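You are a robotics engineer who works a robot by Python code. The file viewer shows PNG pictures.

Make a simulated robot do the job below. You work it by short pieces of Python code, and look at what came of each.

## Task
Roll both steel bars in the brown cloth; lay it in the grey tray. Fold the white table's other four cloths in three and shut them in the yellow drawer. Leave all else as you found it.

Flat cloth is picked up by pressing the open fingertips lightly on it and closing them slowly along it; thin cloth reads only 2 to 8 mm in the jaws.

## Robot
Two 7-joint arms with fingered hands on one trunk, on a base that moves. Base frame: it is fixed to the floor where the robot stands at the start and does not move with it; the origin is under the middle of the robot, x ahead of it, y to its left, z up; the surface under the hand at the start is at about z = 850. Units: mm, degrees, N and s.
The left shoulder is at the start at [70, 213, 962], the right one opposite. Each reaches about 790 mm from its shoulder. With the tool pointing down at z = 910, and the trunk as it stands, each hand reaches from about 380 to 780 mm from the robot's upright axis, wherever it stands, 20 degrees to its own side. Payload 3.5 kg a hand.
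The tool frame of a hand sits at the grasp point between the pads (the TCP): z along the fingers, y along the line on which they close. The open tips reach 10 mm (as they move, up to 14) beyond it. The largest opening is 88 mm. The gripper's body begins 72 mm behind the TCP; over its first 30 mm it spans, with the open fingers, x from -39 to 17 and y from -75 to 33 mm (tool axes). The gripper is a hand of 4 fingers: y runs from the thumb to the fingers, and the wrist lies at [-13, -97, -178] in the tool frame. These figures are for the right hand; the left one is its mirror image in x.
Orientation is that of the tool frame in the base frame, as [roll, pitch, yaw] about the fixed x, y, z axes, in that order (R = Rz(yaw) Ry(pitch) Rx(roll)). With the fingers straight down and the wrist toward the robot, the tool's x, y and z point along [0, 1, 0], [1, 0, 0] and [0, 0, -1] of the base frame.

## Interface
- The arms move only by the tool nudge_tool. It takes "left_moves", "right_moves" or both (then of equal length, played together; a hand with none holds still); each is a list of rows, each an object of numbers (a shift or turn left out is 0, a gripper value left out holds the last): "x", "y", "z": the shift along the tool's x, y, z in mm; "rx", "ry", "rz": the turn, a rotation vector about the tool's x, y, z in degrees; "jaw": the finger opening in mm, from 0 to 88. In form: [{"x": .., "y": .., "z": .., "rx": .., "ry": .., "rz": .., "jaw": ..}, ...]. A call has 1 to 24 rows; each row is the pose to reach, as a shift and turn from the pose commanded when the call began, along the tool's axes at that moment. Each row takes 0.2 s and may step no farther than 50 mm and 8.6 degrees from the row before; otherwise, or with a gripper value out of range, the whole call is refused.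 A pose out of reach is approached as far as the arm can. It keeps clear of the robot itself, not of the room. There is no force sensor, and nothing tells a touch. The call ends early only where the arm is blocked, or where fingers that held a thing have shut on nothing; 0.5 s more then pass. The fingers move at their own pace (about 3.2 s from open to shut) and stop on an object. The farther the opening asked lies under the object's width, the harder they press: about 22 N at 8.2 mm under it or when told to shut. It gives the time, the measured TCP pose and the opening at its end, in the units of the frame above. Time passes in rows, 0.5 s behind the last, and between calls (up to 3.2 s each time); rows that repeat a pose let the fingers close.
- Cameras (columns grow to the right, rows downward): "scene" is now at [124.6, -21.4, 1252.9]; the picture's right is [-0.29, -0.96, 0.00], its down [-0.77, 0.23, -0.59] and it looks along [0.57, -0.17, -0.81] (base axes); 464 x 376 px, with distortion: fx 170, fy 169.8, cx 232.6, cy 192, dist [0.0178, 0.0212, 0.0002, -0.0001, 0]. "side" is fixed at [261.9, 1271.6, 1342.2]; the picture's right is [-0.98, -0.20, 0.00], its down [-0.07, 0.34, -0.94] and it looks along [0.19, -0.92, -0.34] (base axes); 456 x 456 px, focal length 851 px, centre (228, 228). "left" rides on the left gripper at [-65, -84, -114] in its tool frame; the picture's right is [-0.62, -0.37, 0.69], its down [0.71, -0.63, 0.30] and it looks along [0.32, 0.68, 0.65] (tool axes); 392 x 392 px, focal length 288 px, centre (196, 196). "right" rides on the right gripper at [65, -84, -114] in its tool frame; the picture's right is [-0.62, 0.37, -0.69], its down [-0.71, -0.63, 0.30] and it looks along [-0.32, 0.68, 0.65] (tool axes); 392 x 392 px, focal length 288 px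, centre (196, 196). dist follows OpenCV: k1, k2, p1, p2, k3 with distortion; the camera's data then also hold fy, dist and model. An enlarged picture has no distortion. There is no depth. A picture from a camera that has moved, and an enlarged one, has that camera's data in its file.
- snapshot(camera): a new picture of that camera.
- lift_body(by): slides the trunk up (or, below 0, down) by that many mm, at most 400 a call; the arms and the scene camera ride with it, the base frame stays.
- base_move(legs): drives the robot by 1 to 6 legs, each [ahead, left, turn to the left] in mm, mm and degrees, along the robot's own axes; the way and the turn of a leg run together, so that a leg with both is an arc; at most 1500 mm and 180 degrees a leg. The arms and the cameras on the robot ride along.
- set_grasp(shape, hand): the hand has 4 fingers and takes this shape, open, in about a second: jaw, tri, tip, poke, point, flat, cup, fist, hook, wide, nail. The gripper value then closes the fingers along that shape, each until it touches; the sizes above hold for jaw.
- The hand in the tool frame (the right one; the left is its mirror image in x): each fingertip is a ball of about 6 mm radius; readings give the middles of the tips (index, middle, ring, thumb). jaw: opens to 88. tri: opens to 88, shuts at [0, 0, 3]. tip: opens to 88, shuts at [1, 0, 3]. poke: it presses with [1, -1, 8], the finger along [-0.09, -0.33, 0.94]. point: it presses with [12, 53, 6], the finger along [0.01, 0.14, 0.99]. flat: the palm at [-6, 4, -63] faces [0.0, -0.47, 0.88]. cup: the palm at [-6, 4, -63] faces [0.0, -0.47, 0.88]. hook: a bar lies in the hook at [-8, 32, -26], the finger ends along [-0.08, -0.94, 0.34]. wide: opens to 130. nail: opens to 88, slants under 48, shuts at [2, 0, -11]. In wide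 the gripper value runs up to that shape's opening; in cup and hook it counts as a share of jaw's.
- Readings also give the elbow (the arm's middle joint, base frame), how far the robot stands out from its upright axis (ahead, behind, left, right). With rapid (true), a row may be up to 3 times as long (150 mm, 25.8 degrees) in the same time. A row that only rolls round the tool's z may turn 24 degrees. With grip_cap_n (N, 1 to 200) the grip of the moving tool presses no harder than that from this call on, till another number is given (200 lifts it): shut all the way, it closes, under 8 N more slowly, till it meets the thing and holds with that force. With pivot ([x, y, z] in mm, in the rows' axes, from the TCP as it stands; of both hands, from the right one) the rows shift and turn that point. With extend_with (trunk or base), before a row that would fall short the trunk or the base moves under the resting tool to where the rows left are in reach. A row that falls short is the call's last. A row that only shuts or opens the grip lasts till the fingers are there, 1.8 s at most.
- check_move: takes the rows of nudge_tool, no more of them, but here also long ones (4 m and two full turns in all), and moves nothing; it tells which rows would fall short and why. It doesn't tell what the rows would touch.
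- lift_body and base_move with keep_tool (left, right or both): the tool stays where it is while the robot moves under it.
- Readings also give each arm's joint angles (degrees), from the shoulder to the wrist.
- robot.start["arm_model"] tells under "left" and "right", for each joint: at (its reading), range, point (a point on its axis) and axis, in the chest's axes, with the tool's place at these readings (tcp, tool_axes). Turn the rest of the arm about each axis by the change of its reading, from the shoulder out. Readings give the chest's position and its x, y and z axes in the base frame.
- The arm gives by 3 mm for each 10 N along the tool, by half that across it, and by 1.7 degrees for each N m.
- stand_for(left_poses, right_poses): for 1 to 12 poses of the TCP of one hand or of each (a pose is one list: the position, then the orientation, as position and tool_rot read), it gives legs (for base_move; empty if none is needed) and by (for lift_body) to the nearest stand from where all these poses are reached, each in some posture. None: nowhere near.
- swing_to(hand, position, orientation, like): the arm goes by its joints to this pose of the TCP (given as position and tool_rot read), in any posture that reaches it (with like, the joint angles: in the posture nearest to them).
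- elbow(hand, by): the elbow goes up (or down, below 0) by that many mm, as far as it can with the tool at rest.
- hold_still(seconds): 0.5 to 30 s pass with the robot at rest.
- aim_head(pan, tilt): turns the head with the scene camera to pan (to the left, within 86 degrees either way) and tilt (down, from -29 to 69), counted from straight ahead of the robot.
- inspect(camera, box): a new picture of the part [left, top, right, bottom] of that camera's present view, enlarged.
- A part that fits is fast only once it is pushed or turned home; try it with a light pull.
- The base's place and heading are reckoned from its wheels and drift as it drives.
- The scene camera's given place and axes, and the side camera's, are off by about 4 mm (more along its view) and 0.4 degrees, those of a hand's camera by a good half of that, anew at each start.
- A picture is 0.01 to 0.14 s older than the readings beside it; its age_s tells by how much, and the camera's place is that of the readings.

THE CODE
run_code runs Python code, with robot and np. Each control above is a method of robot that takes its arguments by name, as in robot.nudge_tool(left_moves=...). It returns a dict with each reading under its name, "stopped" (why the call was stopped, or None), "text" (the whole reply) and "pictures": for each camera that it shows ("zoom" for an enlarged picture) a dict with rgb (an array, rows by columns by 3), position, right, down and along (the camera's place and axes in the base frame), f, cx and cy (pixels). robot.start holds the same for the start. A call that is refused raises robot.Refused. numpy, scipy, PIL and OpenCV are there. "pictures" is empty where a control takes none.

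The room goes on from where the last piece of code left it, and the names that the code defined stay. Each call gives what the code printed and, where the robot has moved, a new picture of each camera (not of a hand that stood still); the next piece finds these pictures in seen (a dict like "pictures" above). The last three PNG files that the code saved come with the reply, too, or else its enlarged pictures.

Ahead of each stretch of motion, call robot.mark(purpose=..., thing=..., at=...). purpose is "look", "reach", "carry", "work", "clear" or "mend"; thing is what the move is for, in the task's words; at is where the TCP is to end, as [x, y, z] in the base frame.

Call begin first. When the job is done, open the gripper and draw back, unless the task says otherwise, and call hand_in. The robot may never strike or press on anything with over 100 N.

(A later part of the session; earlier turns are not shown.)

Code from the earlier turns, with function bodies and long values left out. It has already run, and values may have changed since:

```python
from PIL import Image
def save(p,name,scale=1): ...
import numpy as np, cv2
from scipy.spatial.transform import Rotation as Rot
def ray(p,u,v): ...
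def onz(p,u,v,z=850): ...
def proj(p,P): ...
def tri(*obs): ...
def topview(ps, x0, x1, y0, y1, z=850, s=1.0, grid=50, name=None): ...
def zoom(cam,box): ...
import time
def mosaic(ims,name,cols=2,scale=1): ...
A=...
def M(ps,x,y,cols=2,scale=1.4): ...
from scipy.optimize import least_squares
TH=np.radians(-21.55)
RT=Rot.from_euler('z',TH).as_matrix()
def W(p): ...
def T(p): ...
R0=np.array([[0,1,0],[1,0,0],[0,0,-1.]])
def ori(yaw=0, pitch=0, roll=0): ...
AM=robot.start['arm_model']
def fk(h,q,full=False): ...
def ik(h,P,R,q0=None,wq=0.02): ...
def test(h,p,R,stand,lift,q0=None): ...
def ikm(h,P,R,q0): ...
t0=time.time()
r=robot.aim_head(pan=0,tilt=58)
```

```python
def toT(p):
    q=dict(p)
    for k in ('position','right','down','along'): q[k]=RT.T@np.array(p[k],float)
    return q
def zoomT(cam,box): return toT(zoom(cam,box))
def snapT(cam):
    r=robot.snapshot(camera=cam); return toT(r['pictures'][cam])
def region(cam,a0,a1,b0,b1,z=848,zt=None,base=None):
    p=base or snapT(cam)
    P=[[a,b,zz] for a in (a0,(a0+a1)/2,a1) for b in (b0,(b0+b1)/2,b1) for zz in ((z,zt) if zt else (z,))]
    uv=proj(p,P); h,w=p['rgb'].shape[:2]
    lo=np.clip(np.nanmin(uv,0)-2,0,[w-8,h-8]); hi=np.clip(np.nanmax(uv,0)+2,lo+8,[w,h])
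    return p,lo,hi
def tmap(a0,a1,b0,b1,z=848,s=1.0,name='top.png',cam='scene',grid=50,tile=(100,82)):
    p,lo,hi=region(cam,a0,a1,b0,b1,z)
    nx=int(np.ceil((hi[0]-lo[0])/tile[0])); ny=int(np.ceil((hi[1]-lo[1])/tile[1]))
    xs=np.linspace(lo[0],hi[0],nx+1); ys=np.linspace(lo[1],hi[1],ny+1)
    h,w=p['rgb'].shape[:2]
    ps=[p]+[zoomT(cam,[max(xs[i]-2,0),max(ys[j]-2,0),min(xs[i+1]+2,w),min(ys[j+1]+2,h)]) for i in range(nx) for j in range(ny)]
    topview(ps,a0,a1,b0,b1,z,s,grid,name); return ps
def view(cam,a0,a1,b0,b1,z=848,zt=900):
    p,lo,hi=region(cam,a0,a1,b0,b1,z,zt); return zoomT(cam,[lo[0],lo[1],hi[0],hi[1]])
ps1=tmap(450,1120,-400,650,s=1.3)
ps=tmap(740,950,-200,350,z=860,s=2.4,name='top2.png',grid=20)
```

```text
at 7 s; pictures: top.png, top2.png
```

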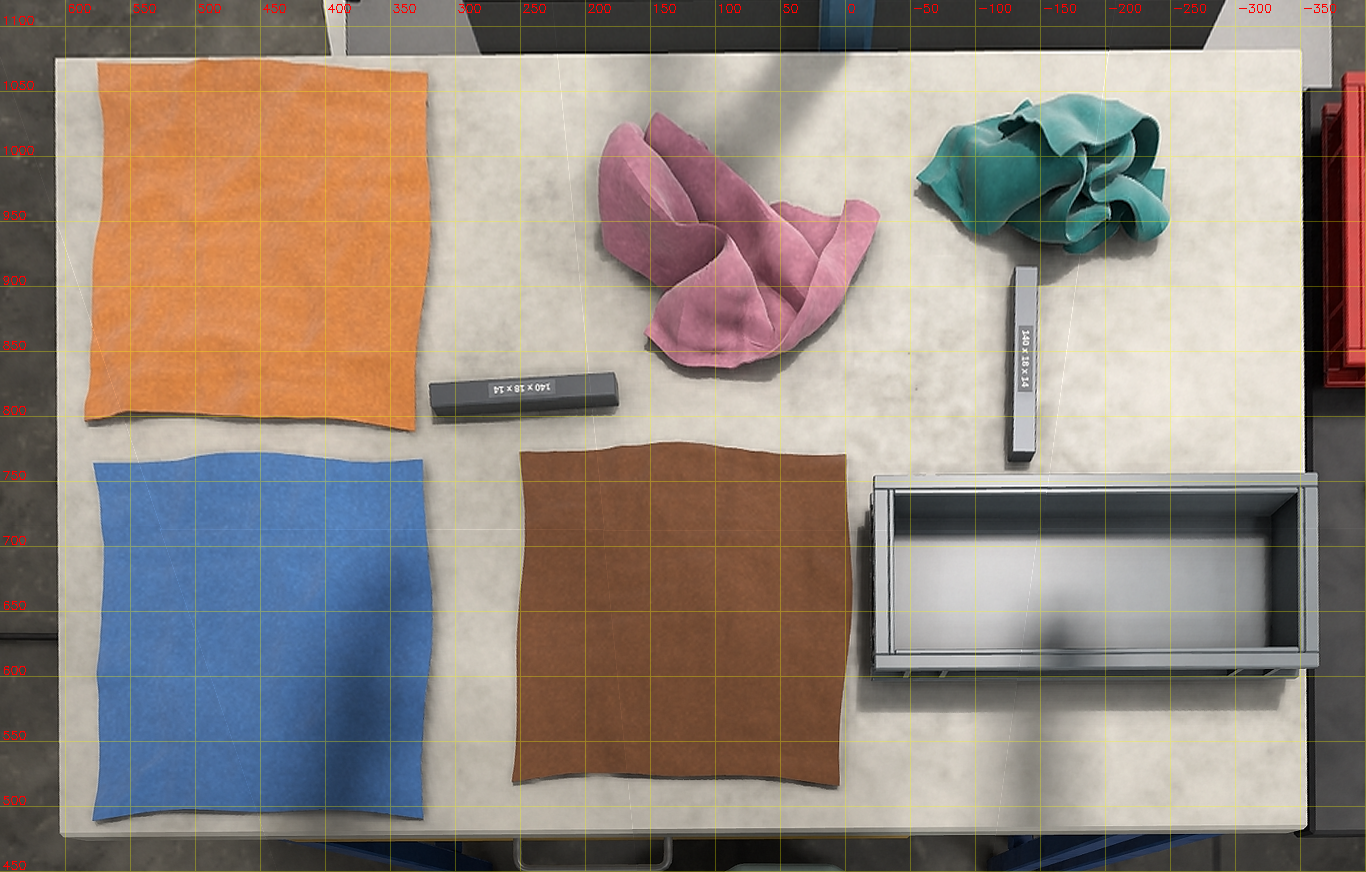

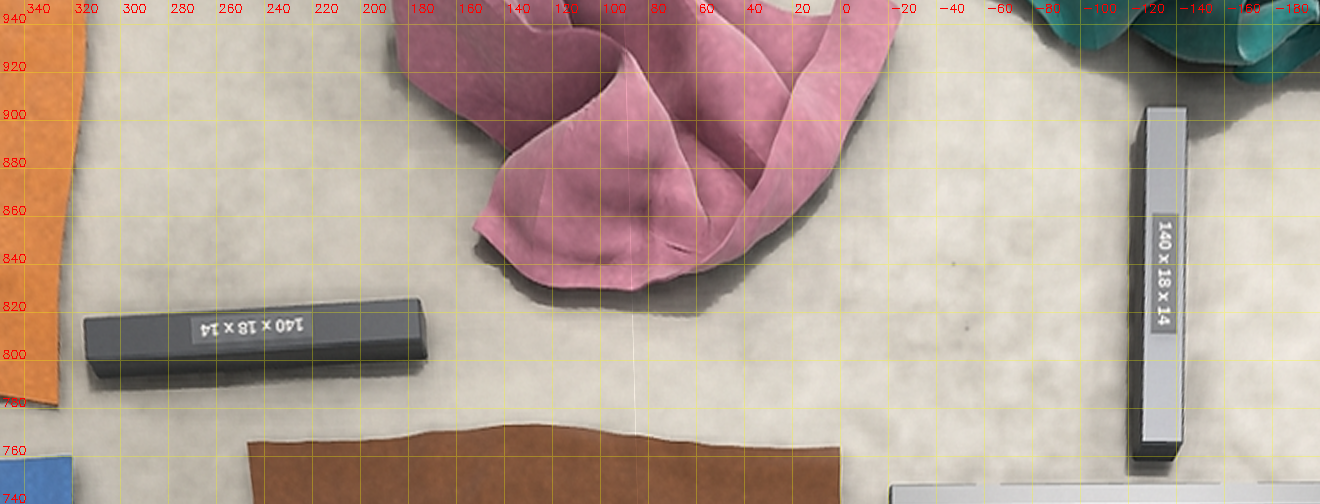

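```python
from scipy.spatial.transform import Slerp
from scipy.interpolate import PchipInterpolator, CubicSpline
ST=r; CMD={}; JAW={'left':88,'right':88}; TIPLOG=[]
def meas(h,r=None):
    r=r or ST
    return T(r[h+'_position']), RT.T@Rot.from_euler('xyz',r[h+'_tool_rot'],degrees=True).as_matrix()
def sync(*hs):
    for h in (hs or ('left','right')): CMD[h]=meas(h)
def tips(h,r=None):
    r=r or ST; P,R=meas(h,r); return P+np.array(r[h+'_fingertips'])@R.T
def ypr(R):
    e=Rot.from_matrix(R@R0.T).as_euler('ZYX',degrees=True); return np.array([e[0],-e[1],e[2]])
def status(r=None):
    r=r or ST
    print('t',r['time_s'],'stopped:',r['stopped'],'| base',T(list(r['robot x, y, heading'][:2])+[0])[:2].round(1),r['robot x, y, heading'][2],'chest z',r['chest position'][2])
    for h in ('left','right'):
        P,R=meas(h,r)
        print(' ',h,P.round(1),'ypr',ypr(R).round(1),'meas-cmd',(P-CMD[h][0]).round(1),'w',r[h+'_grip_width'],'q',np.round(r[h+'_joint angles']).astype(int).tolist())
        print('     tips',r[h+'_fingertips'],'tipz',tips(h,r)[:,2].round(1))
def path(h,wps,start=None):
    """wps: list of (n_rows, pos, ypr or R or None, jaw or None); smooth monotone spline through them"""
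    P0,Rs=start or CMD[h]; ts=[0];Ps=[P0];Rr=[Rs];js=[]; j=JAW[h]
    for w in wps:
        n,p,o,jw=(list(w)+[None,None])[:4]
        ts.append(ts[-1]+n); Ps.append(Ps[-1] if p is None else np.array(p,float))
        Rr.append(Rr[-1] if o is None else (ori(*o) if np.ndim(o)==1 else o))
        if jw is None: js+= [j]*n
        elif isinstance(jw,tuple): js+=list(np.linspace(j,jw[0],n+1)[1:]); j=jw[0]
        else: j=jw; js+=[j]*n
    t=np.arange(1,ts[-1]+1)
    PP=PchipInterpolator(ts,np.array(Ps))(t) if len(ts)>2 else np.array([P0+(Ps[1]-P0)*k/ts[1] for k in t])
    RR=Slerp(ts,Rot.from_matrix(np.array(Rr)))(t).as_matrix()
    return [(PP[i],RR[i],float(js[i])) for i in range(len(t))]
def rows(h,pl):
    P0,Rs=CMD[h]; out=[]
    for P,R,j in pl:
        d=Rs.T@(P-P0); rv=Rot.from_matrix(Rs.T@R).as_rotvec(degrees=True)
        out.append(dict(x=float(d[0]),y=float(d[1]),z=float(d[2]),rx=float(rv[0]),ry=float(rv[1]),rz=float(rv[2]),jaw=float(np.clip(j,0,130))))
    return out
def steps(h,pl):
    P=[CMD[h][0]]+[p[0] for p in pl]; R=[CMD[h][1]]+[p[1] for p in pl]
    return max(np.linalg.norm(np.diff(P,axis=0),axis=1)), max(np.degrees(Rot.from_matrix(R[i].T@R[i+1]).magnitude()) for i in range(len(pl)))
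def prep(left,right,raw=False):
    pls={h:(w if raw else path(h,w)) for h,w in (('left',left),('right',right)) if w}
    n=max(len(p) for p in pls.values())
    for h in pls: pls[h]=pls[h]+[pls[h][-1]]*(n-len(pls[h]))
    return pls,n
def chk(left=None,right=None,raw=False):
    pls,n=prep(left,right,raw)
    for h in pls: print(h,'rows',n,'max step',np.round(steps(h,pls[h]),1))
    idx=np.unique(np.round(np.linspace(0,n-1,min(n,24))).astype(int))
    c=robot.check_move(**{h+'_moves':rows(h,[pls[h][i] for i in idx]) for h in pls}); print(c['text']); return c
def go(left=None,right=None,raw=False,quiet=False,**kw):
    global ST
    pls,n=prep(left,right,raw)
    for h in pls:
        s=steps(h,pls[h])
        if not kw.get('rapid'): assert s[0]<=49.9 and s[1]<=8.55,(h,s)
    k=int(np.ceil(n/24)); cuts=np.round(np.linspace(0,n,k+1)).astype(int)
    for i in range(k):
        part={h:pls[h][cuts[i]:cuts[i+1]] for h in pls}
        r=robot.nudge_tool(**{h+'_moves':rows(h,part[h]) for h in part},**kw); ST=r
        for h in part:
            CMD[h]=part[h][-1][:2]; JAW[h]=part[h][-1][2]
            TIPLOG.append((h,r[h+'_shape'],r[h+'_grip_width'],r[h+'_fingertips']))
        if r['stopped']:
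            print('STOPPED',r['stopped']); print(r['text'][:600]); sync(*part.keys()); break
    if not quiet: status()
    return r
sync(); status()
L=[(13,[812,242,915],(3.5,0,0),46)]
for y in (89,-91):
    Rr=[(13,[833,-136,915],(y,0,0),46),(2,[833,-136,860])]
    chk(L,Rr)
```

```text
t 7.1 stopped: None | base [264.2  47.1] -21.7 chest z 1231.3
  left [ 806.2  210.8 1196.9] ypr [ 0.5 -0.2  0.1] meas-cmd [0. 0. 0.] w 87.6 q [151, 24, 43, 103, 51, -14, -15]
     tips [[-5.1, 49.0, 2.1], [9.3, 50.3, 3.5], [22.3, 49.6, -0.3], [-0.4, -50.2, 1.2]] tipz [1194.6 1193.2 1197.1 1195.9]
  right [ 760.8 -226.7 1185.1] ypr [-0.3  0.3 -0.1] meas-cmd [0. 0. 0.] w 87.8 q [162, -15, -34, 116, -37, -13, 0]
     tips [[5.3, 48.6, 1.6], [-8.7, 50.0, 3.1], [-23.3, 49.7, 0.0], [-0.1, -50.2, 0.8]] tipz [1183.7 1182.3 1185.4 1184. ]
left rows 15 max step [21.8  0.2]
right rows 15 max step [28.5  6.9]
every row is in reach
left fingertips at the last pose, as now bent (base frame): [[887.0, -92.0, 914.0], [893.0, -79.0, 913.0], [897.0, -66.0, 916.0], [795.0, -57.0, 915.0]]
right fingertips at the last pose, as now bent (base frame): [[738.0, -384.0, 859.0], [751.0, -389.0, 858.0], [764.0, -394.0, 861.0], [704.0, -478.0, 860.0]]
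left rows 15 max step [21.8  0.2]
right rows 15 max step [28.5  7. ]
every row is in reach
left fingertips at the last pose, as now bent (base frame): [[887.0, -92.0, 914.0], [893.0, -79.0, 913.0], [897.0, -66.0, 916.0], [795.0, -57.0, 915.0]]
right fingertips at the last pose, as now bent (base frame): [[709.0, -479.0, 859.0], [696.0, -474.0, 858.0], [683.0, -469.0, 861.0], [743.0, -385.0, 860.0]]
at 7 s; pictures: scene, side
```

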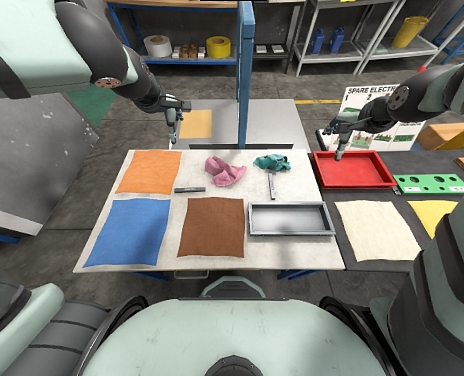

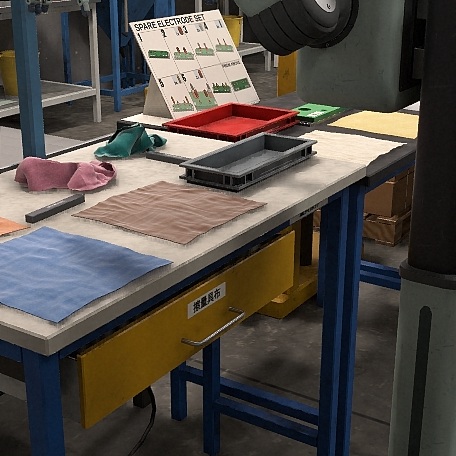

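```python
robot.mark(purpose="reach",thing="steel bars",at=W([812,242,895]).tolist())
L=[(13,[812,242,895],(3.5,0,0),46)]
Rr=[(13,[833,-136,895],(89,0,0),46)]
r=go(L,Rr)
def see(cam): return toT(ST['pictures'][cam])
def overlay(p,pts,name=None,scale=2,col=(255,0,0)):
    im=cv2.resize(p['rgb'],None,fx=scale,fy=scale,interpolation=cv2.INTER_CUBIC)
    for uv in proj(p,pts):
        if np.isfinite(uv).all(): cv2.circle(im,tuple(int(round((c+.5)*scale-.5)) for c in uv),3,col,1)
    if name: Image.fromarray(im).save(name)
    return im
hl=snapT('left');hr=snapT('right')
mosaic([overlay(hl,tips('left')),overlay(hr,tips('right'))],'a.png')
v1=view('scene',760,900,160,330,zt=910); v2=view('scene',760,910,-220,-60,zt=910); v3=view('side',760,880,160,330,zt=910); v4=view('side',760,910,-220,-60,zt=910)
mosaic([overlay(v1,tips('left'),scale=1.5),overlay(v2,tips('right'),scale=1.5),overlay(v3,tips('left'),scale=1.5),overlay(v4,tips('right'),scale=1.5)],'b.png')
```

```text
t 10.9 stopped: None | base [264.2  47.1] -21.7 chest z 1231.4
  left [810.7 242.2 895.4] ypr [ 3.3 -0.2 -0.1] meas-cmd [-1.3  0.2  0.4] w 45.8 q [113, 24, 30, 104, 28, 26, -15]
     tips [[-5.5, 29.2, 3.6], [9.5, 28.9, 2.6], [23.0, 29.1, -0.1], [0.0, -30.1, 3.2]] tipz [891.7 892.7 895.4 892.3]
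  right [ 831.8 -135.3  896. ] ypr [89.2 -0.  -0.1] meas-cmd [-1.2  0.7  1. ] w 44.7 q [96, 10, -13, 48, -64, -35, -56]
     tips [[5.1, 28.4, 4.1], [-8.5, 28.9, 2.8], [-23.1, 29.2, -0.1], [1.1, -28.8, 2.6]] tipz [891.9 893.2 896.1 893.4]
at 11 s; pictures: scene, right, left, side, a.png, b.png
```

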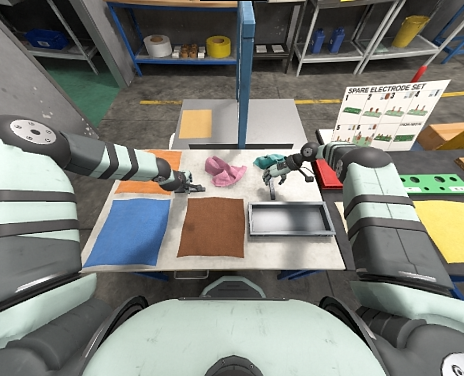

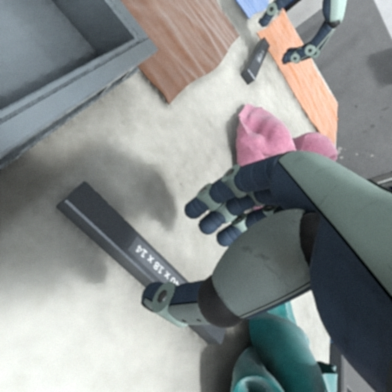

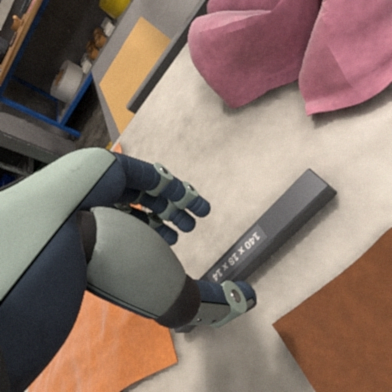

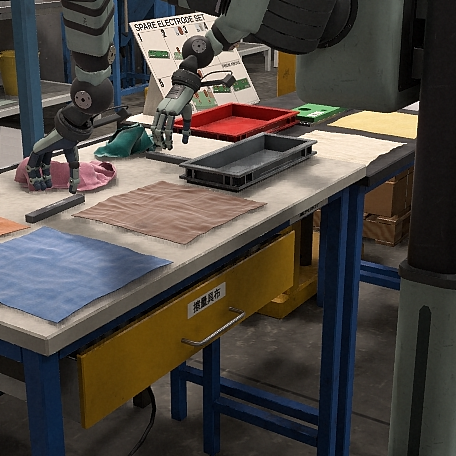

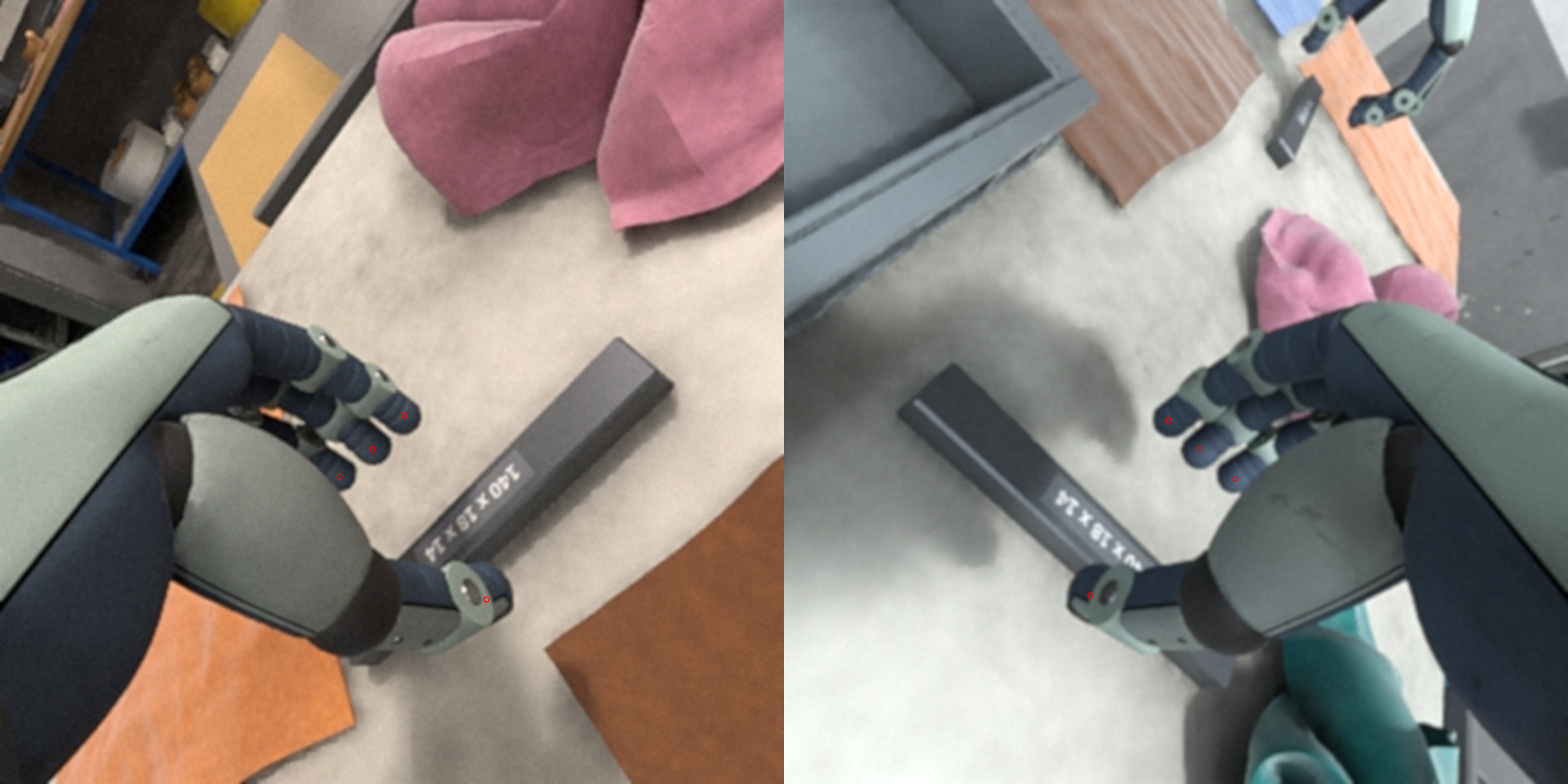

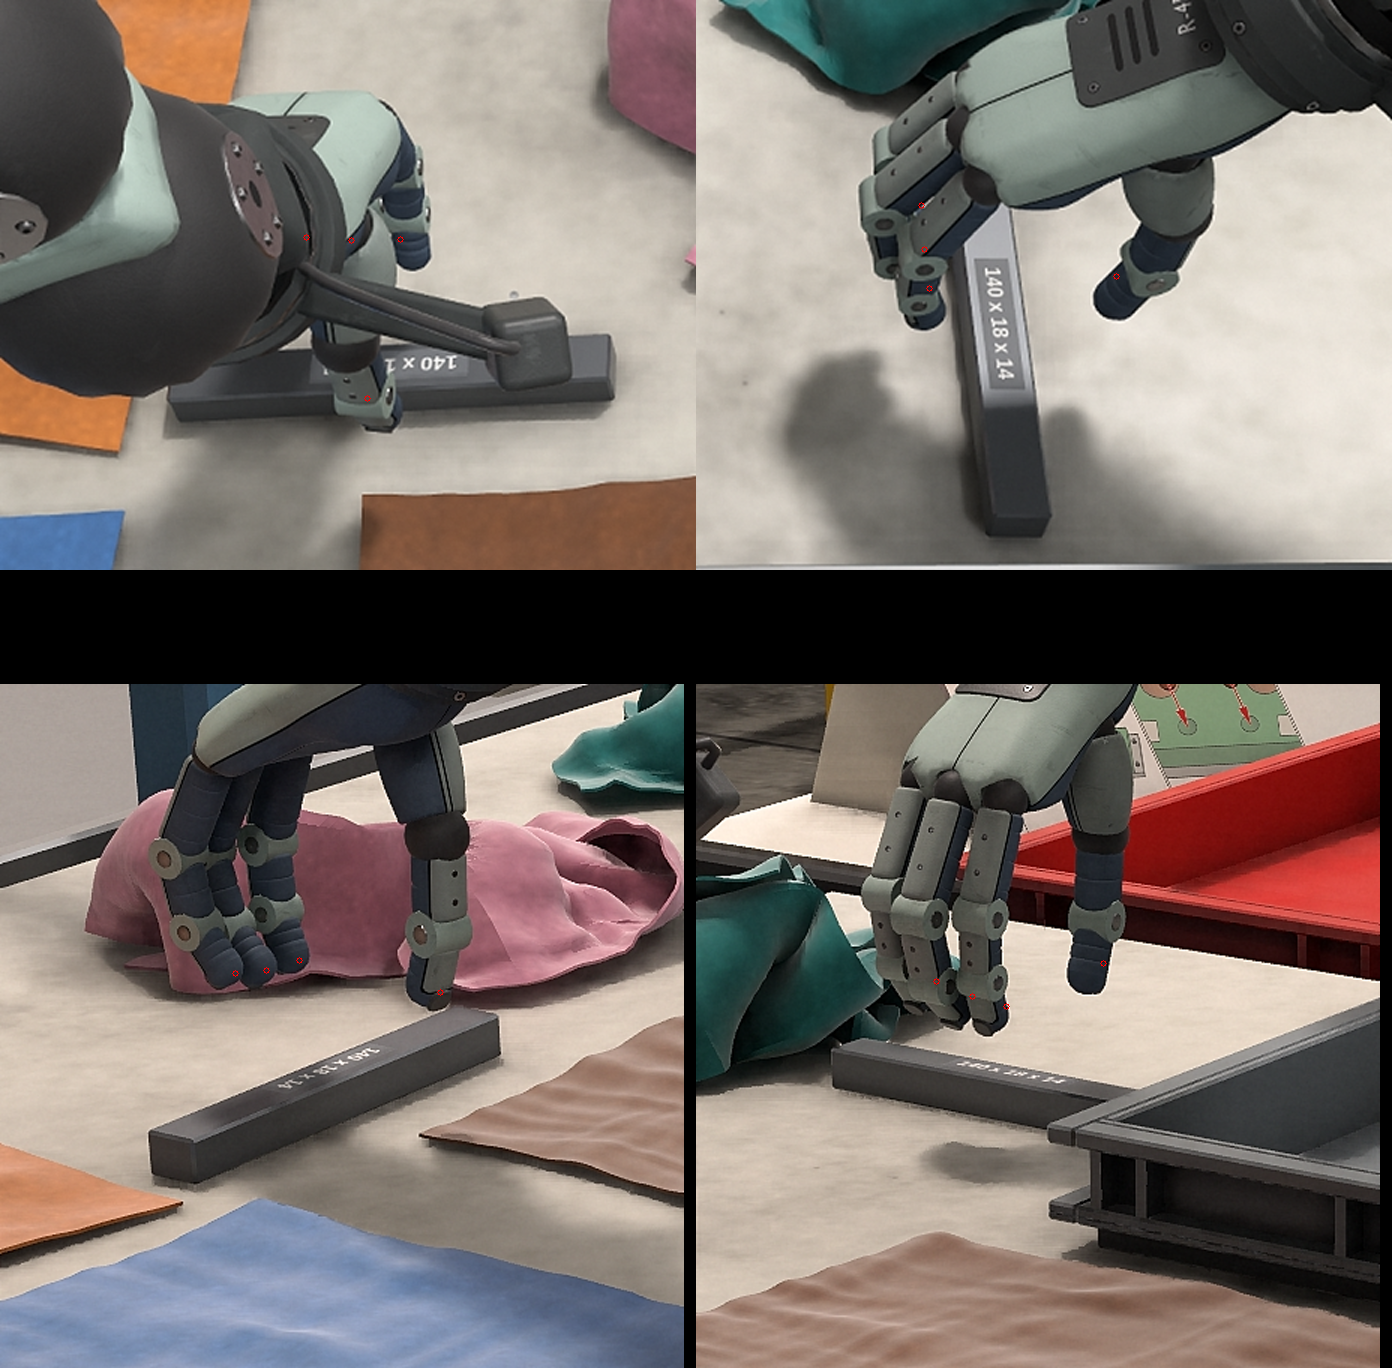

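```python
def u2(p,x,y,s=2): return (p,(x+.5)/s-.5,(y+.5)/s-.5)
print('bar1 NR top',tri(u2(hl,657,368),u2(hr,1288-784,160)))
print('brown FL',tri(u2(hl,546,650),u2(hr,1263-784,72)))
print('orange NR',tri(u2(hl,355,722),u2(hr,1300-784,66)))
for z in (858,861,864,867):
    print(z,'bar1',onz(*u2(hl,620,338),z).round(1),onz(*u2(hl,657,368),z).round(1),'bot',onz(*u2(hl,674,385),z-14).round(1),onz(*u2(hl,378,663),z-14).round(1))
    print(z,'bar2',onz(*u2(hr,168,363),z).round(1),onz(*u2(hr,129,397),z).round(1),'bot',onz(*u2(hr,113,411),z-14).round(1),onz(*u2(hr,441,690),z-14).round(1))
ZZ=[zoomT('left',[280,150,360,230]),zoomT('left',[150,290,230,370]),zoomT('right',[40,160,120,240]),zoomT('right',[170,290,250,370])]
mosaic(ZZ,'a.png',2,1.4)
```

```text
bar1 NR top (array([827.8, 180.5, 849. ]), [5.6, 5.6])
brown FL (array([779.7, 258.6, 841.9]), [1.1, 1.1])
orange NR (array([798. , 344.4, 840.7]), [1.7, 1.7])
858 bar1 [831.5 181.2 858. ] [816.4 179.8 858. ] bot [816.5 180.3 844. ] [806.9 320.9 844. ]
858 bar2 [ 774.4 -122.6  858. ] [ 773.7 -138.6  858. ] bot [ 774.2 -137.8  844. ] [ 930.1 -134.4  844. ]
861 bar1 [829.5 181.1 861. ] [814.7 179.7 861. ] bot [815.  180.2 847. ] [805.5 318.2 847. ]
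861 bar2 [ 774.2 -124.5  861. ] [ 773.5 -140.2  861. ] bot [ 774.1 -139.2  847. ] [ 927.1 -135.9  847. ]
864 bar1 [827.5 180.9 864. ] [813.  179.5 864. ] bot [813.4 180.1 850. ] [804.1 315.6 850. ]
864 bar2 [ 774.1 -126.4  864. ] [ 773.4 -141.7  864. ] bot [ 773.9 -140.7  850. ] [ 924.1 -137.4  850. ]
867 bar1 [825.6 180.7 867. ] [811.3 179.4 867. ] bot [811.9 180.  853. ] [802.8 312.9 853. ]
867 bar2 [ 773.9 -128.3  867. ] [ 773.2 -143.3  867. ] bot [ 773.7 -142.1  853. ] [ 921.1 -138.9  853. ]
at 11 s; pictures: a.png
```

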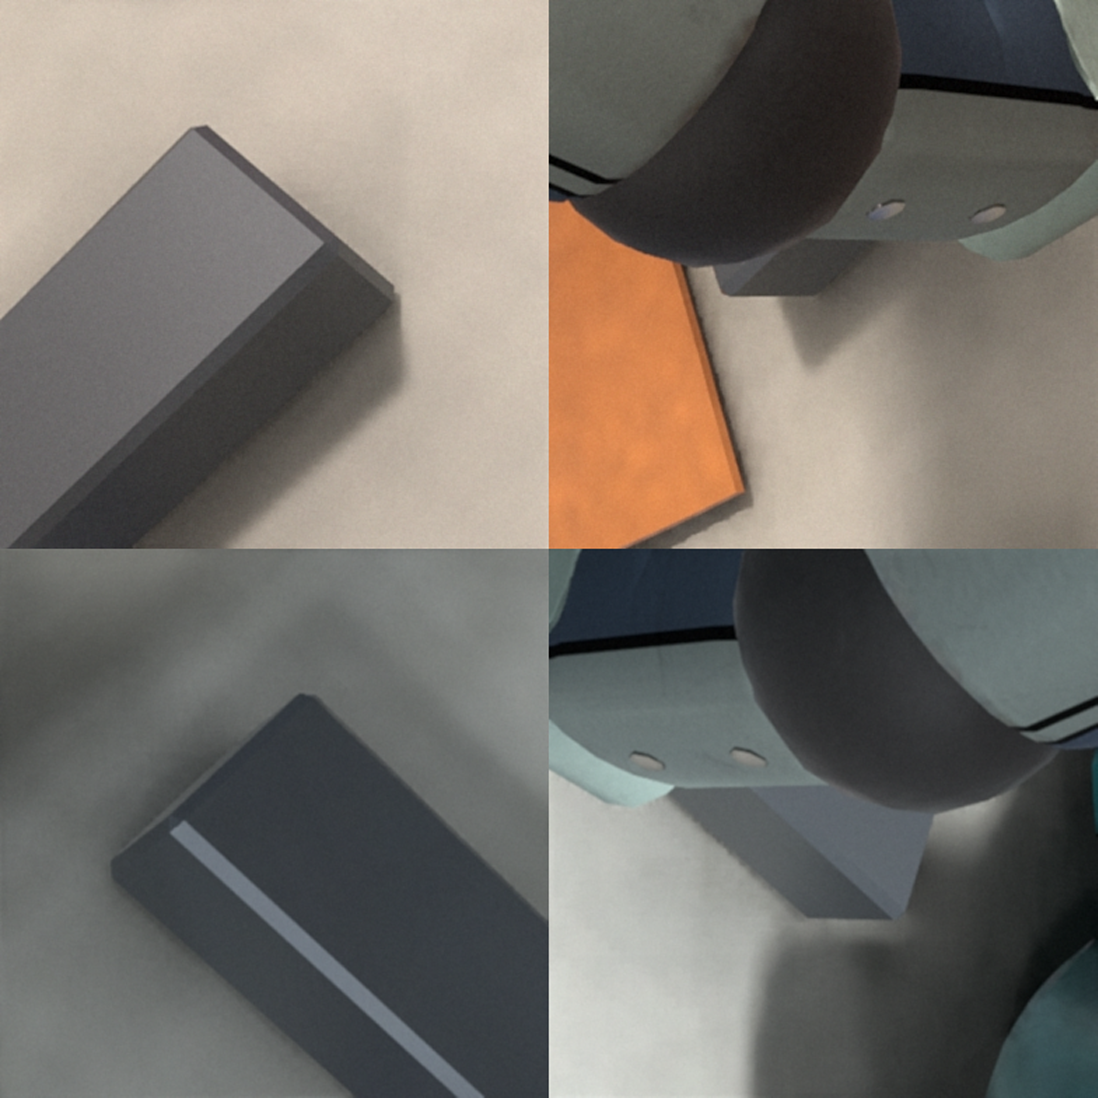

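```python
m=lambda x,y: M(ZZ,x,y,2,549/392)
def fitbar(obs,x0):
    def f(x):
        R=Rot.from_euler('z',x[3],degrees=True).as_matrix(); res=[]
        for loc,(p,u,v) in obs: res+=list(proj(p,x[:3]+R@np.array(loc,float))-[u,v])
        return res
    s=least_squares(f,x0); return s.x.round(1),np.round(s.fun,1)
print(fitbar([((8.4,-69.4,13.4),m(200,126)),((-8.4,-69.4,13.4),m(329,241)),((-8.7,-69.7,0.4),m(395,295)),((-8.4,69.4,13.4),m(728,295)),((-8.7,69.7,0.4),m(815,296))],[818,250,845,3]))
print(fitbar([((-69.4,8.4,13.4),m(306,694)),((-69.4,-8.4,13.4),m(176,826)),((-69.7,-8.7,0.4),m(111,868)),((69.4,-8.4,13.4),m(899,917)),((69.7,-8.7,0.4),m(808,917))],[843,-135,845,0]))
```

```text
(array([818.1, 250.1, 846.1,   4.1]), array([-4.4, -0.7,  1.8,  1.7,  2.1, -0.6, -1. , -1.1,  1.5,  0.5]))
(array([ 8.441e+02, -1.328e+02,  8.476e+02, -6.000e-01]), array([ 4.6, -0.2, -0.5, -1.3, -3.5,  2.2,  0.4, -0.5, -1. , -0.2]))
at 11 s; pictures: none, as the robot has not moved
```

```python
robot.mark(purpose="reach",thing="steel bars",at=W([818,247,858]).tolist())
r=go([(2,[819,247,872],(4.2,0,0),40),(2,[819,247,857.5]),(1,None,None,0)],[(2,[842,-133.5,872],(89.2,0,0),40),(2,[842,-133.5,858.5]),(1,None,None,0)])
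```

```text
t 14.9 stopped: None | base [264.2  47.1] -21.7 chest z 1231.5
  left [817.4 245.4 858.4] ypr [ 4.4  0.1 -0.1] meas-cmd [-1.6 -1.6  0.9] w 9.9 q [106, 23, 30, 98, 25, 28, -17]
     tips [[-8.9, 9.0, 3.2], [10.2, 10.6, 2.9], [23.2, 10.3, 0.2], [-2.4, -15.9, 3.2]] tipz [855.2 855.5 858.2 855.2]
  right [ 840.6 -133.5  860.4] ypr [89.1 -0.   0. ] meas-cmd [-1.4  0.   1.9] w 8.2 q [85, 13, -3, 33, -60, -42, -56]
     tips [[4.2, 9.6, 3.9], [-9.5, 8.3, 3.0], [-22.5, 6.8, 0.5], [2.3, -14.9, 2.6]] tipz [856.5 857.4 859.9 857.8]
at 15 s; pictures: scene, right, left, side
```

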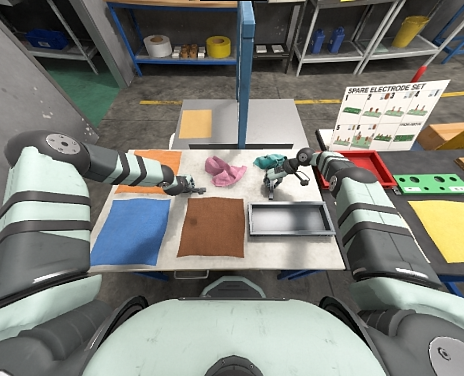

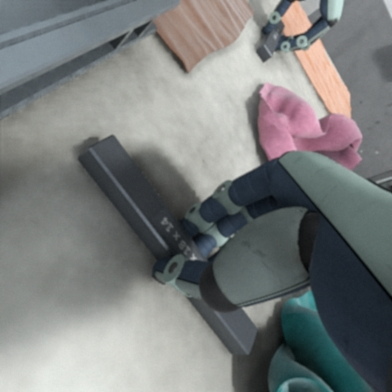

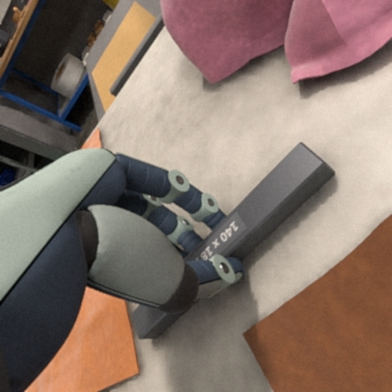

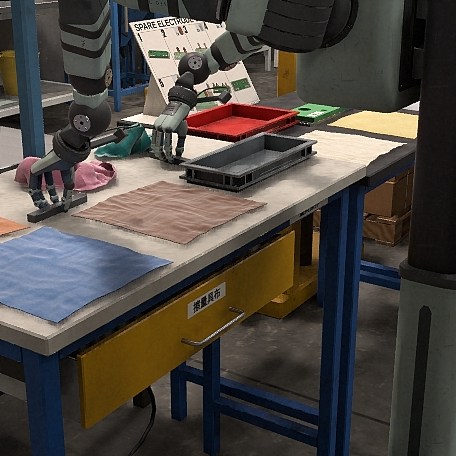

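```python
ZZ=[view('side',790,850,200,300,z=845,zt=880),view('side',800,880,-170,-100,z=845,zt=880),zoomT('left',[160,170,290,300]),zoomT('right',[120,180,250,310])]
mosaic(ZZ,'a.png',2,1.4)
```

```text
at 15 s; pictures: a.png
```

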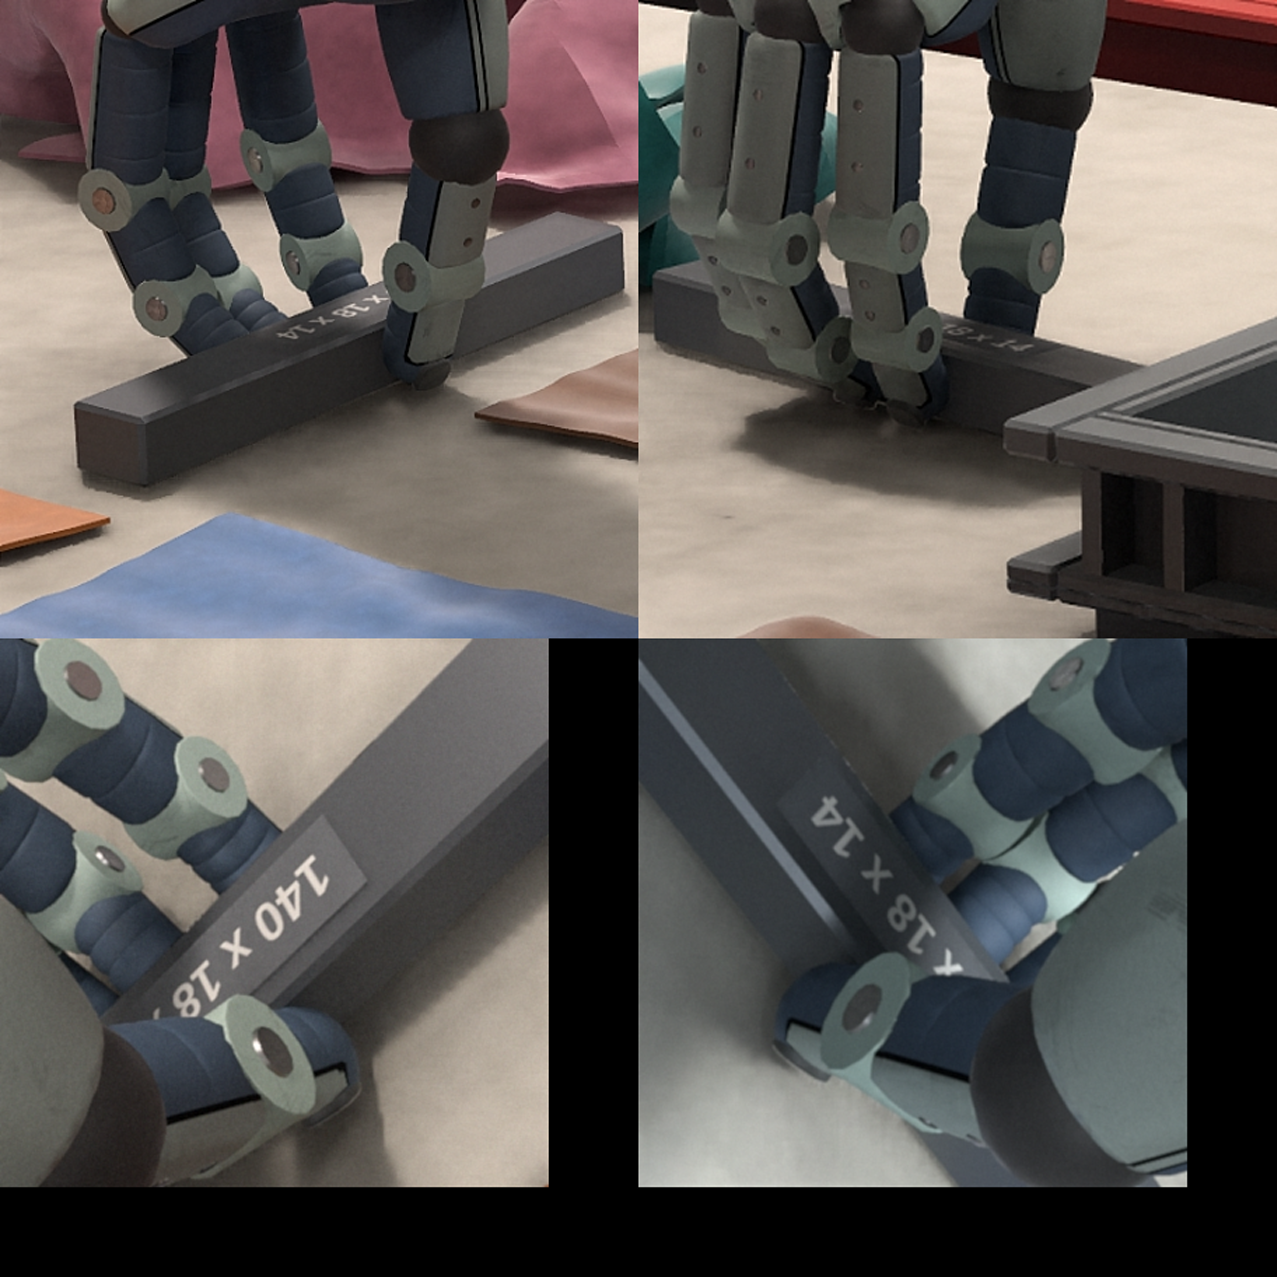

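```python
sync()
robot.mark(purpose="carry",thing="steel bars",at=W([611,127,925]).tolist())
r=go([(3,[817,245,885]),(10,[708,75,925],(0,0,0))],[(4,[838,-135,915]),(12,[765,-190,940],(0,0,0))])
def drive(da,db,dth=0,**kw):
    global ST
    old=np.array(ST['robot x, y, heading'])
    r=robot.base_move(legs=[[float(da),float(db),float(dth)]],**kw); ST=r; sync(); status(); return r
r=drive(-94,81,0.1)
```

```text
t 19.3 stopped: None | base [264.2  47.1] -21.7 chest z 1231.1
  left [707.2  76.5 924.8] ypr [ 0.  -0.1 -0. ] meas-cmd [-0.8  1.5 -0.2] w 9.0 q [114, -2, 48, 118, 58, 30, 26]
     tips [[-9.3, 7.8, 2.7], [9.4, 9.7, 2.4], [23.5, 9.3, -0.8], [-0.7, -15.3, 2.7]] tipz [922.1 922.4 925.6 922.1]
  right [ 764.4 -189.9  939.3] ypr [0.1 0.1 0.1] meas-cmd [-0.6  0.1 -0.7] w 8.8 q [128, -8, -17, 119, -19, 27, -1]
     tips [[1.1, 9.7, 3.0], [-9.8, 9.2, 3.8], [-22.5, 6.8, 0.5], [0.7, -15.4, 2.2]] tipz [936.3 935.5 938.8 937.1]
t 21.2 stopped: None | base [175.1 125.9] -21.4 chest z 1231.1
  left [613.6 158.5 925.1] ypr [ 0.1 -0.  -0.1] meas-cmd [0. 0. 0.] w 9.0 q [114, -2, 48, 118, 58, 30, 26]
     tips [[-9.3, 7.8, 2.7], [9.4, 9.7, 2.4], [23.5, 9.3, -0.8], [-2.2, -16.2, 2.7]] tipz [922.4 922.7 925.9 922.4]
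  right [ 671.1 -107.7  939.6] ypr [0.2 0.1 0.1] meas-cmd [0. 0. 0.] w 8.6 q [128, -8, -17, 119, -19, 27, -1]
     tips [[2.7, 9.9, 3.0], [-9.8, 9.2, 3.8], [-22.5, 6.8, 0.5], [0.7, -15.4, 2.2]] tipz [936.6 935.8 939.1 937.4]
at 21 s; pictures: scene, right, left, side
```

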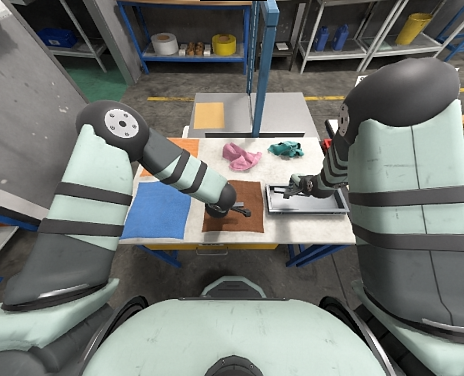

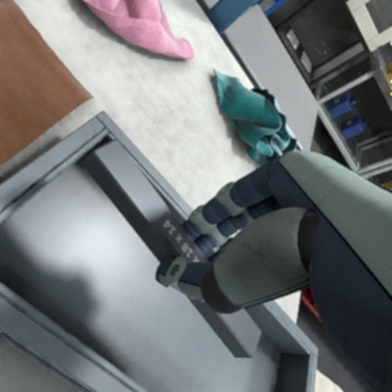

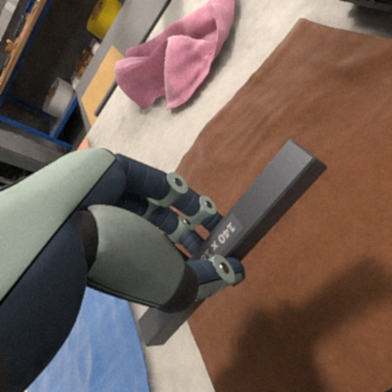

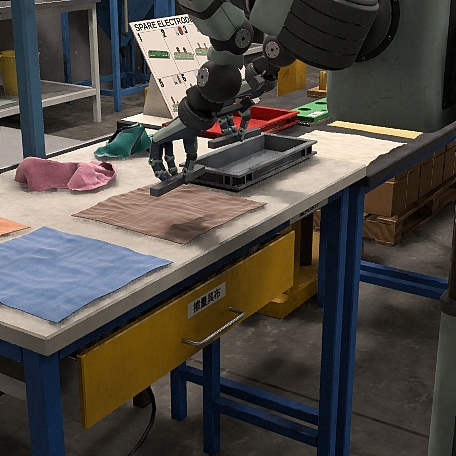

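```python
ZZ=[zoomT('left',[265,120,345,200]),zoomT('left',[120,280,200,360]),zoomT('right',[60,120,140,200]),zoomT('right',[195,290,275,370])]
mosaic(ZZ,'a.png',2,1.4)
ps=tmap(460,860,-380,340,z=848,s=1.6)
hl=snapT('left');hr=snapT('right')
topview([hr,hl],460,860,-380,340,z=849,s=1.6,name='top2.png');
```

```text
at 21 s; pictures: a.png, top.png, top2.png
```

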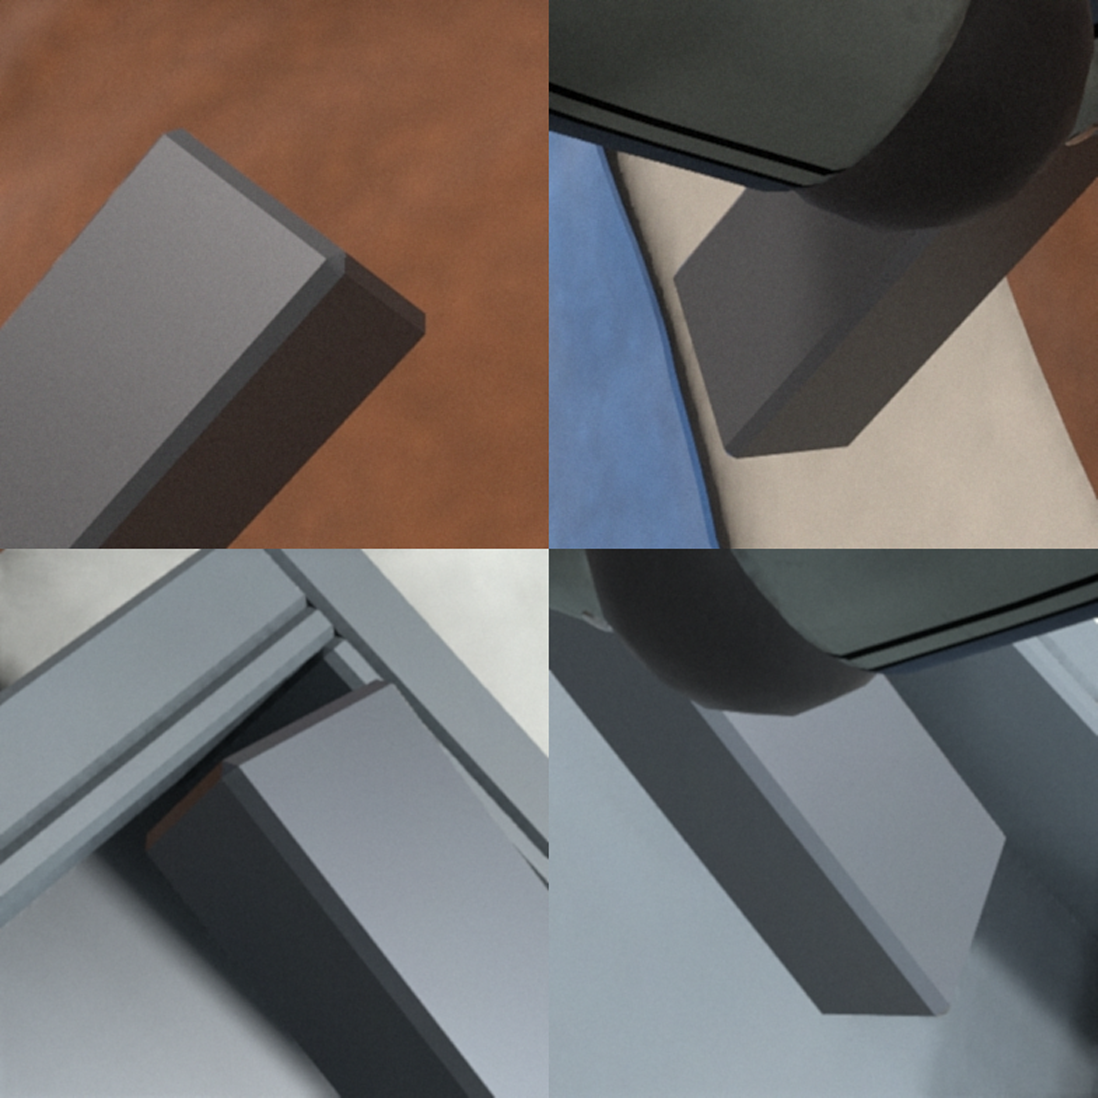

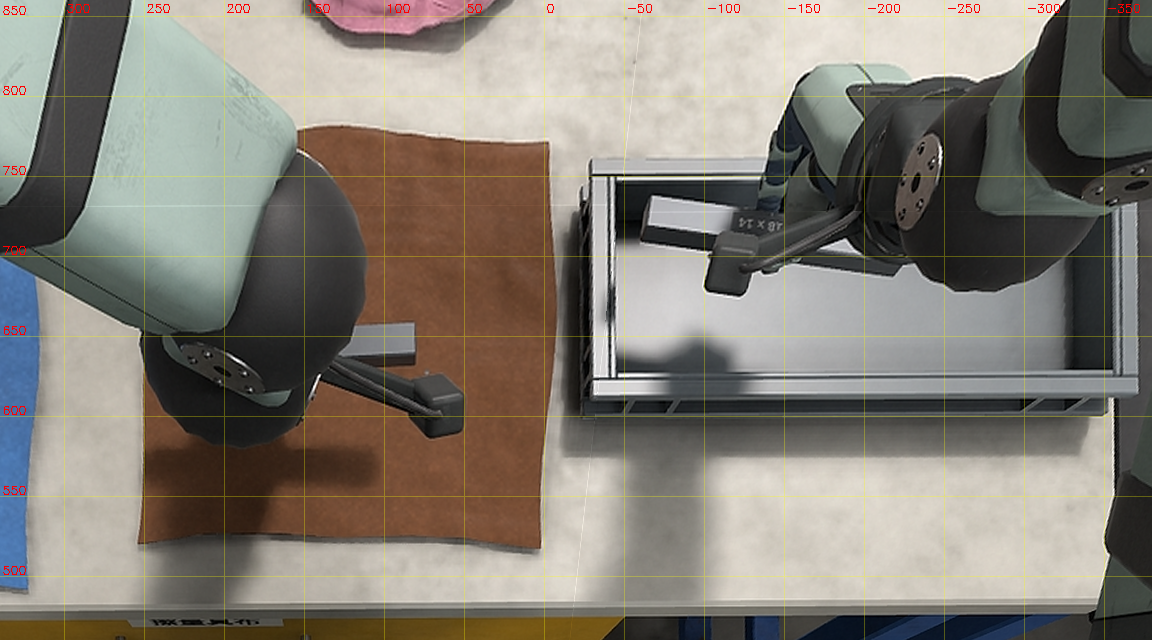

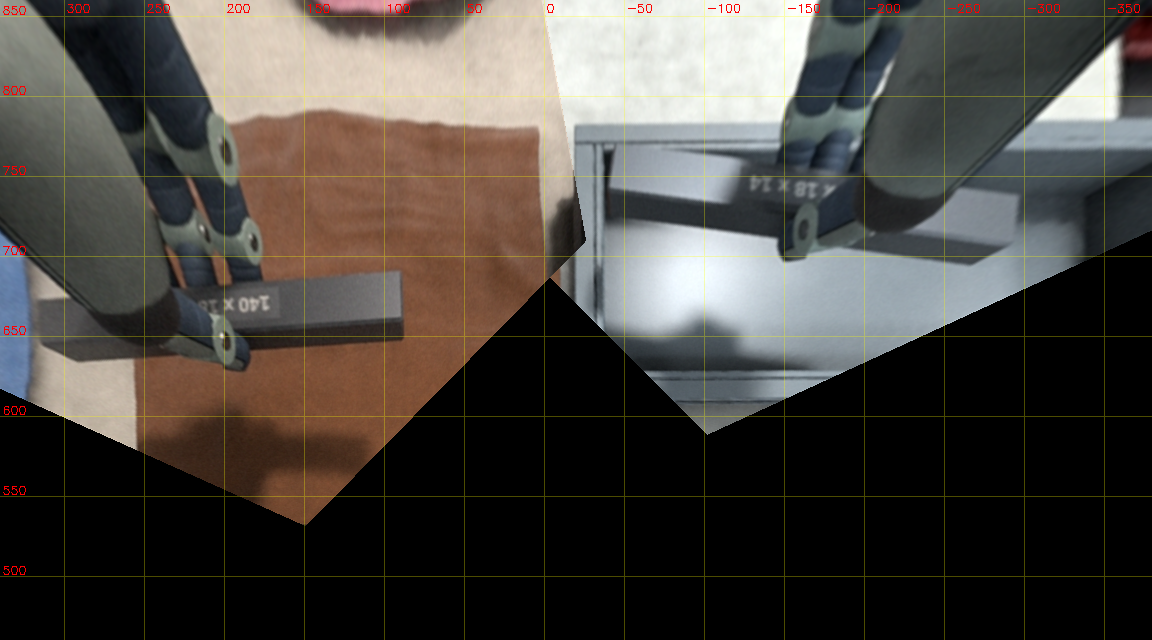

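```python
def fitbar6(obs,x0):
    def f(x):
        R=Rot.from_rotvec(x[3:],degrees=True).as_matrix(); res=[]
        for loc,(p,u,v) in obs: res+=list(proj(p,x[:3]+R@np.array(loc,float))-[u,v])
        return res
    s=least_squares(f,np.array(x0,float)); return s.x,np.round(s.fun,1)
m=lambda x,y: M(ZZ,x,y,2,549/392)
c=.55
bl,res=fitbar6([((9-c,-70+c,7-c),m(175,131)),((-9+c,-70+c,7-c),m(337,260)),((-9+c,-70+c,-7+c),m(425,323)),((9-c,70-c,7-c),m(675,278)),((-9+c,70-c,7-c),m(731,455)),((-9+c,70-c,-7+c),m(849,445))],[613,163,920,0,0,0]); print(bl.round(1),res)
br,res=fitbar6([((9-c,70-c,7-c),m(389,682)),((-9+c,70-c,7-c),m(232,767)),((-9+c,70-c,-7+c),m(147,843)),((9-c,-70+c,7-c),m(1005,838)),((-9+c,-70+c,7-c),m(944,1014)),((-9+c,-70+c,-7+c),m(823,1014))],[670,-110,935,0,0,0]); print(br.round(1),res)
print(meas('left')[0],meas('right')[0])
```

```text
[612.4 160.4 918.1  -2.2  -1.    2.7] [-2.8  0.6  2.6 -1.9 -0.1  1.7  1.1 -0.5 -0.5  0.3 -0.3 -0.2]
[ 671.8 -111.7  932.7   -2.     1.9   -9.5] [ 1.  -0.4 -1.6 -1.2  0.9  1.6 -1.3  0.4  1.2  0.1 -0.1 -0.5]
[613.58865927 158.45556857 925.1       ] [ 671.08235634 -107.73356494  939.6       ]
at 21 s; pictures: none, as the robot has not moved
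```

```python
robot.mark(purpose="carry",thing="first steel bar",at=W([616,130,862]).tolist())
r=go([(3,[616,130,880],(-2.7,0,2)),(3,[616,130,862])])
ZZ=[view('side',590,650,50,210,z=845,zt=880)]
mosaic(ZZ,'a.png',1,1.6)
```

```text
t 22.8 stopped: None | base [175.2 125.9] -21.4 chest z 1231.1
  left [615.6 129.6 861.7] ypr [-2.4 -0.1  2.1] meas-cmd [-0.4 -0.4 -0.3] w 9.7 q [104, -10, 44, 106, 55, 33, 22]
     tips [[-5.5, 11.4, 3.0], [8.3, 8.9, 2.9], [22.4, 6.8, -0.5], [-2.9, -13.5, 1.6]] tipz [858.5 859.1 863.  860. ]
  right [ 671.5 -108.8  939.1] ypr [0.2 0.1 0.1] meas-cmd [ 0.4 -1.1 -0.5] w 8.4 q [128, -8, -17, 119, -19, 27, -1]
     tips [[2.7, 9.9, 3.0], [-9.8, 9.2, 3.8], [-22.5, 6.8, 0.5], [-1.2, -15.4, 2.0]] tipz [936.1 935.3 938.6 937.1]
at 23 s; pictures: scene, left, side, a.png
```

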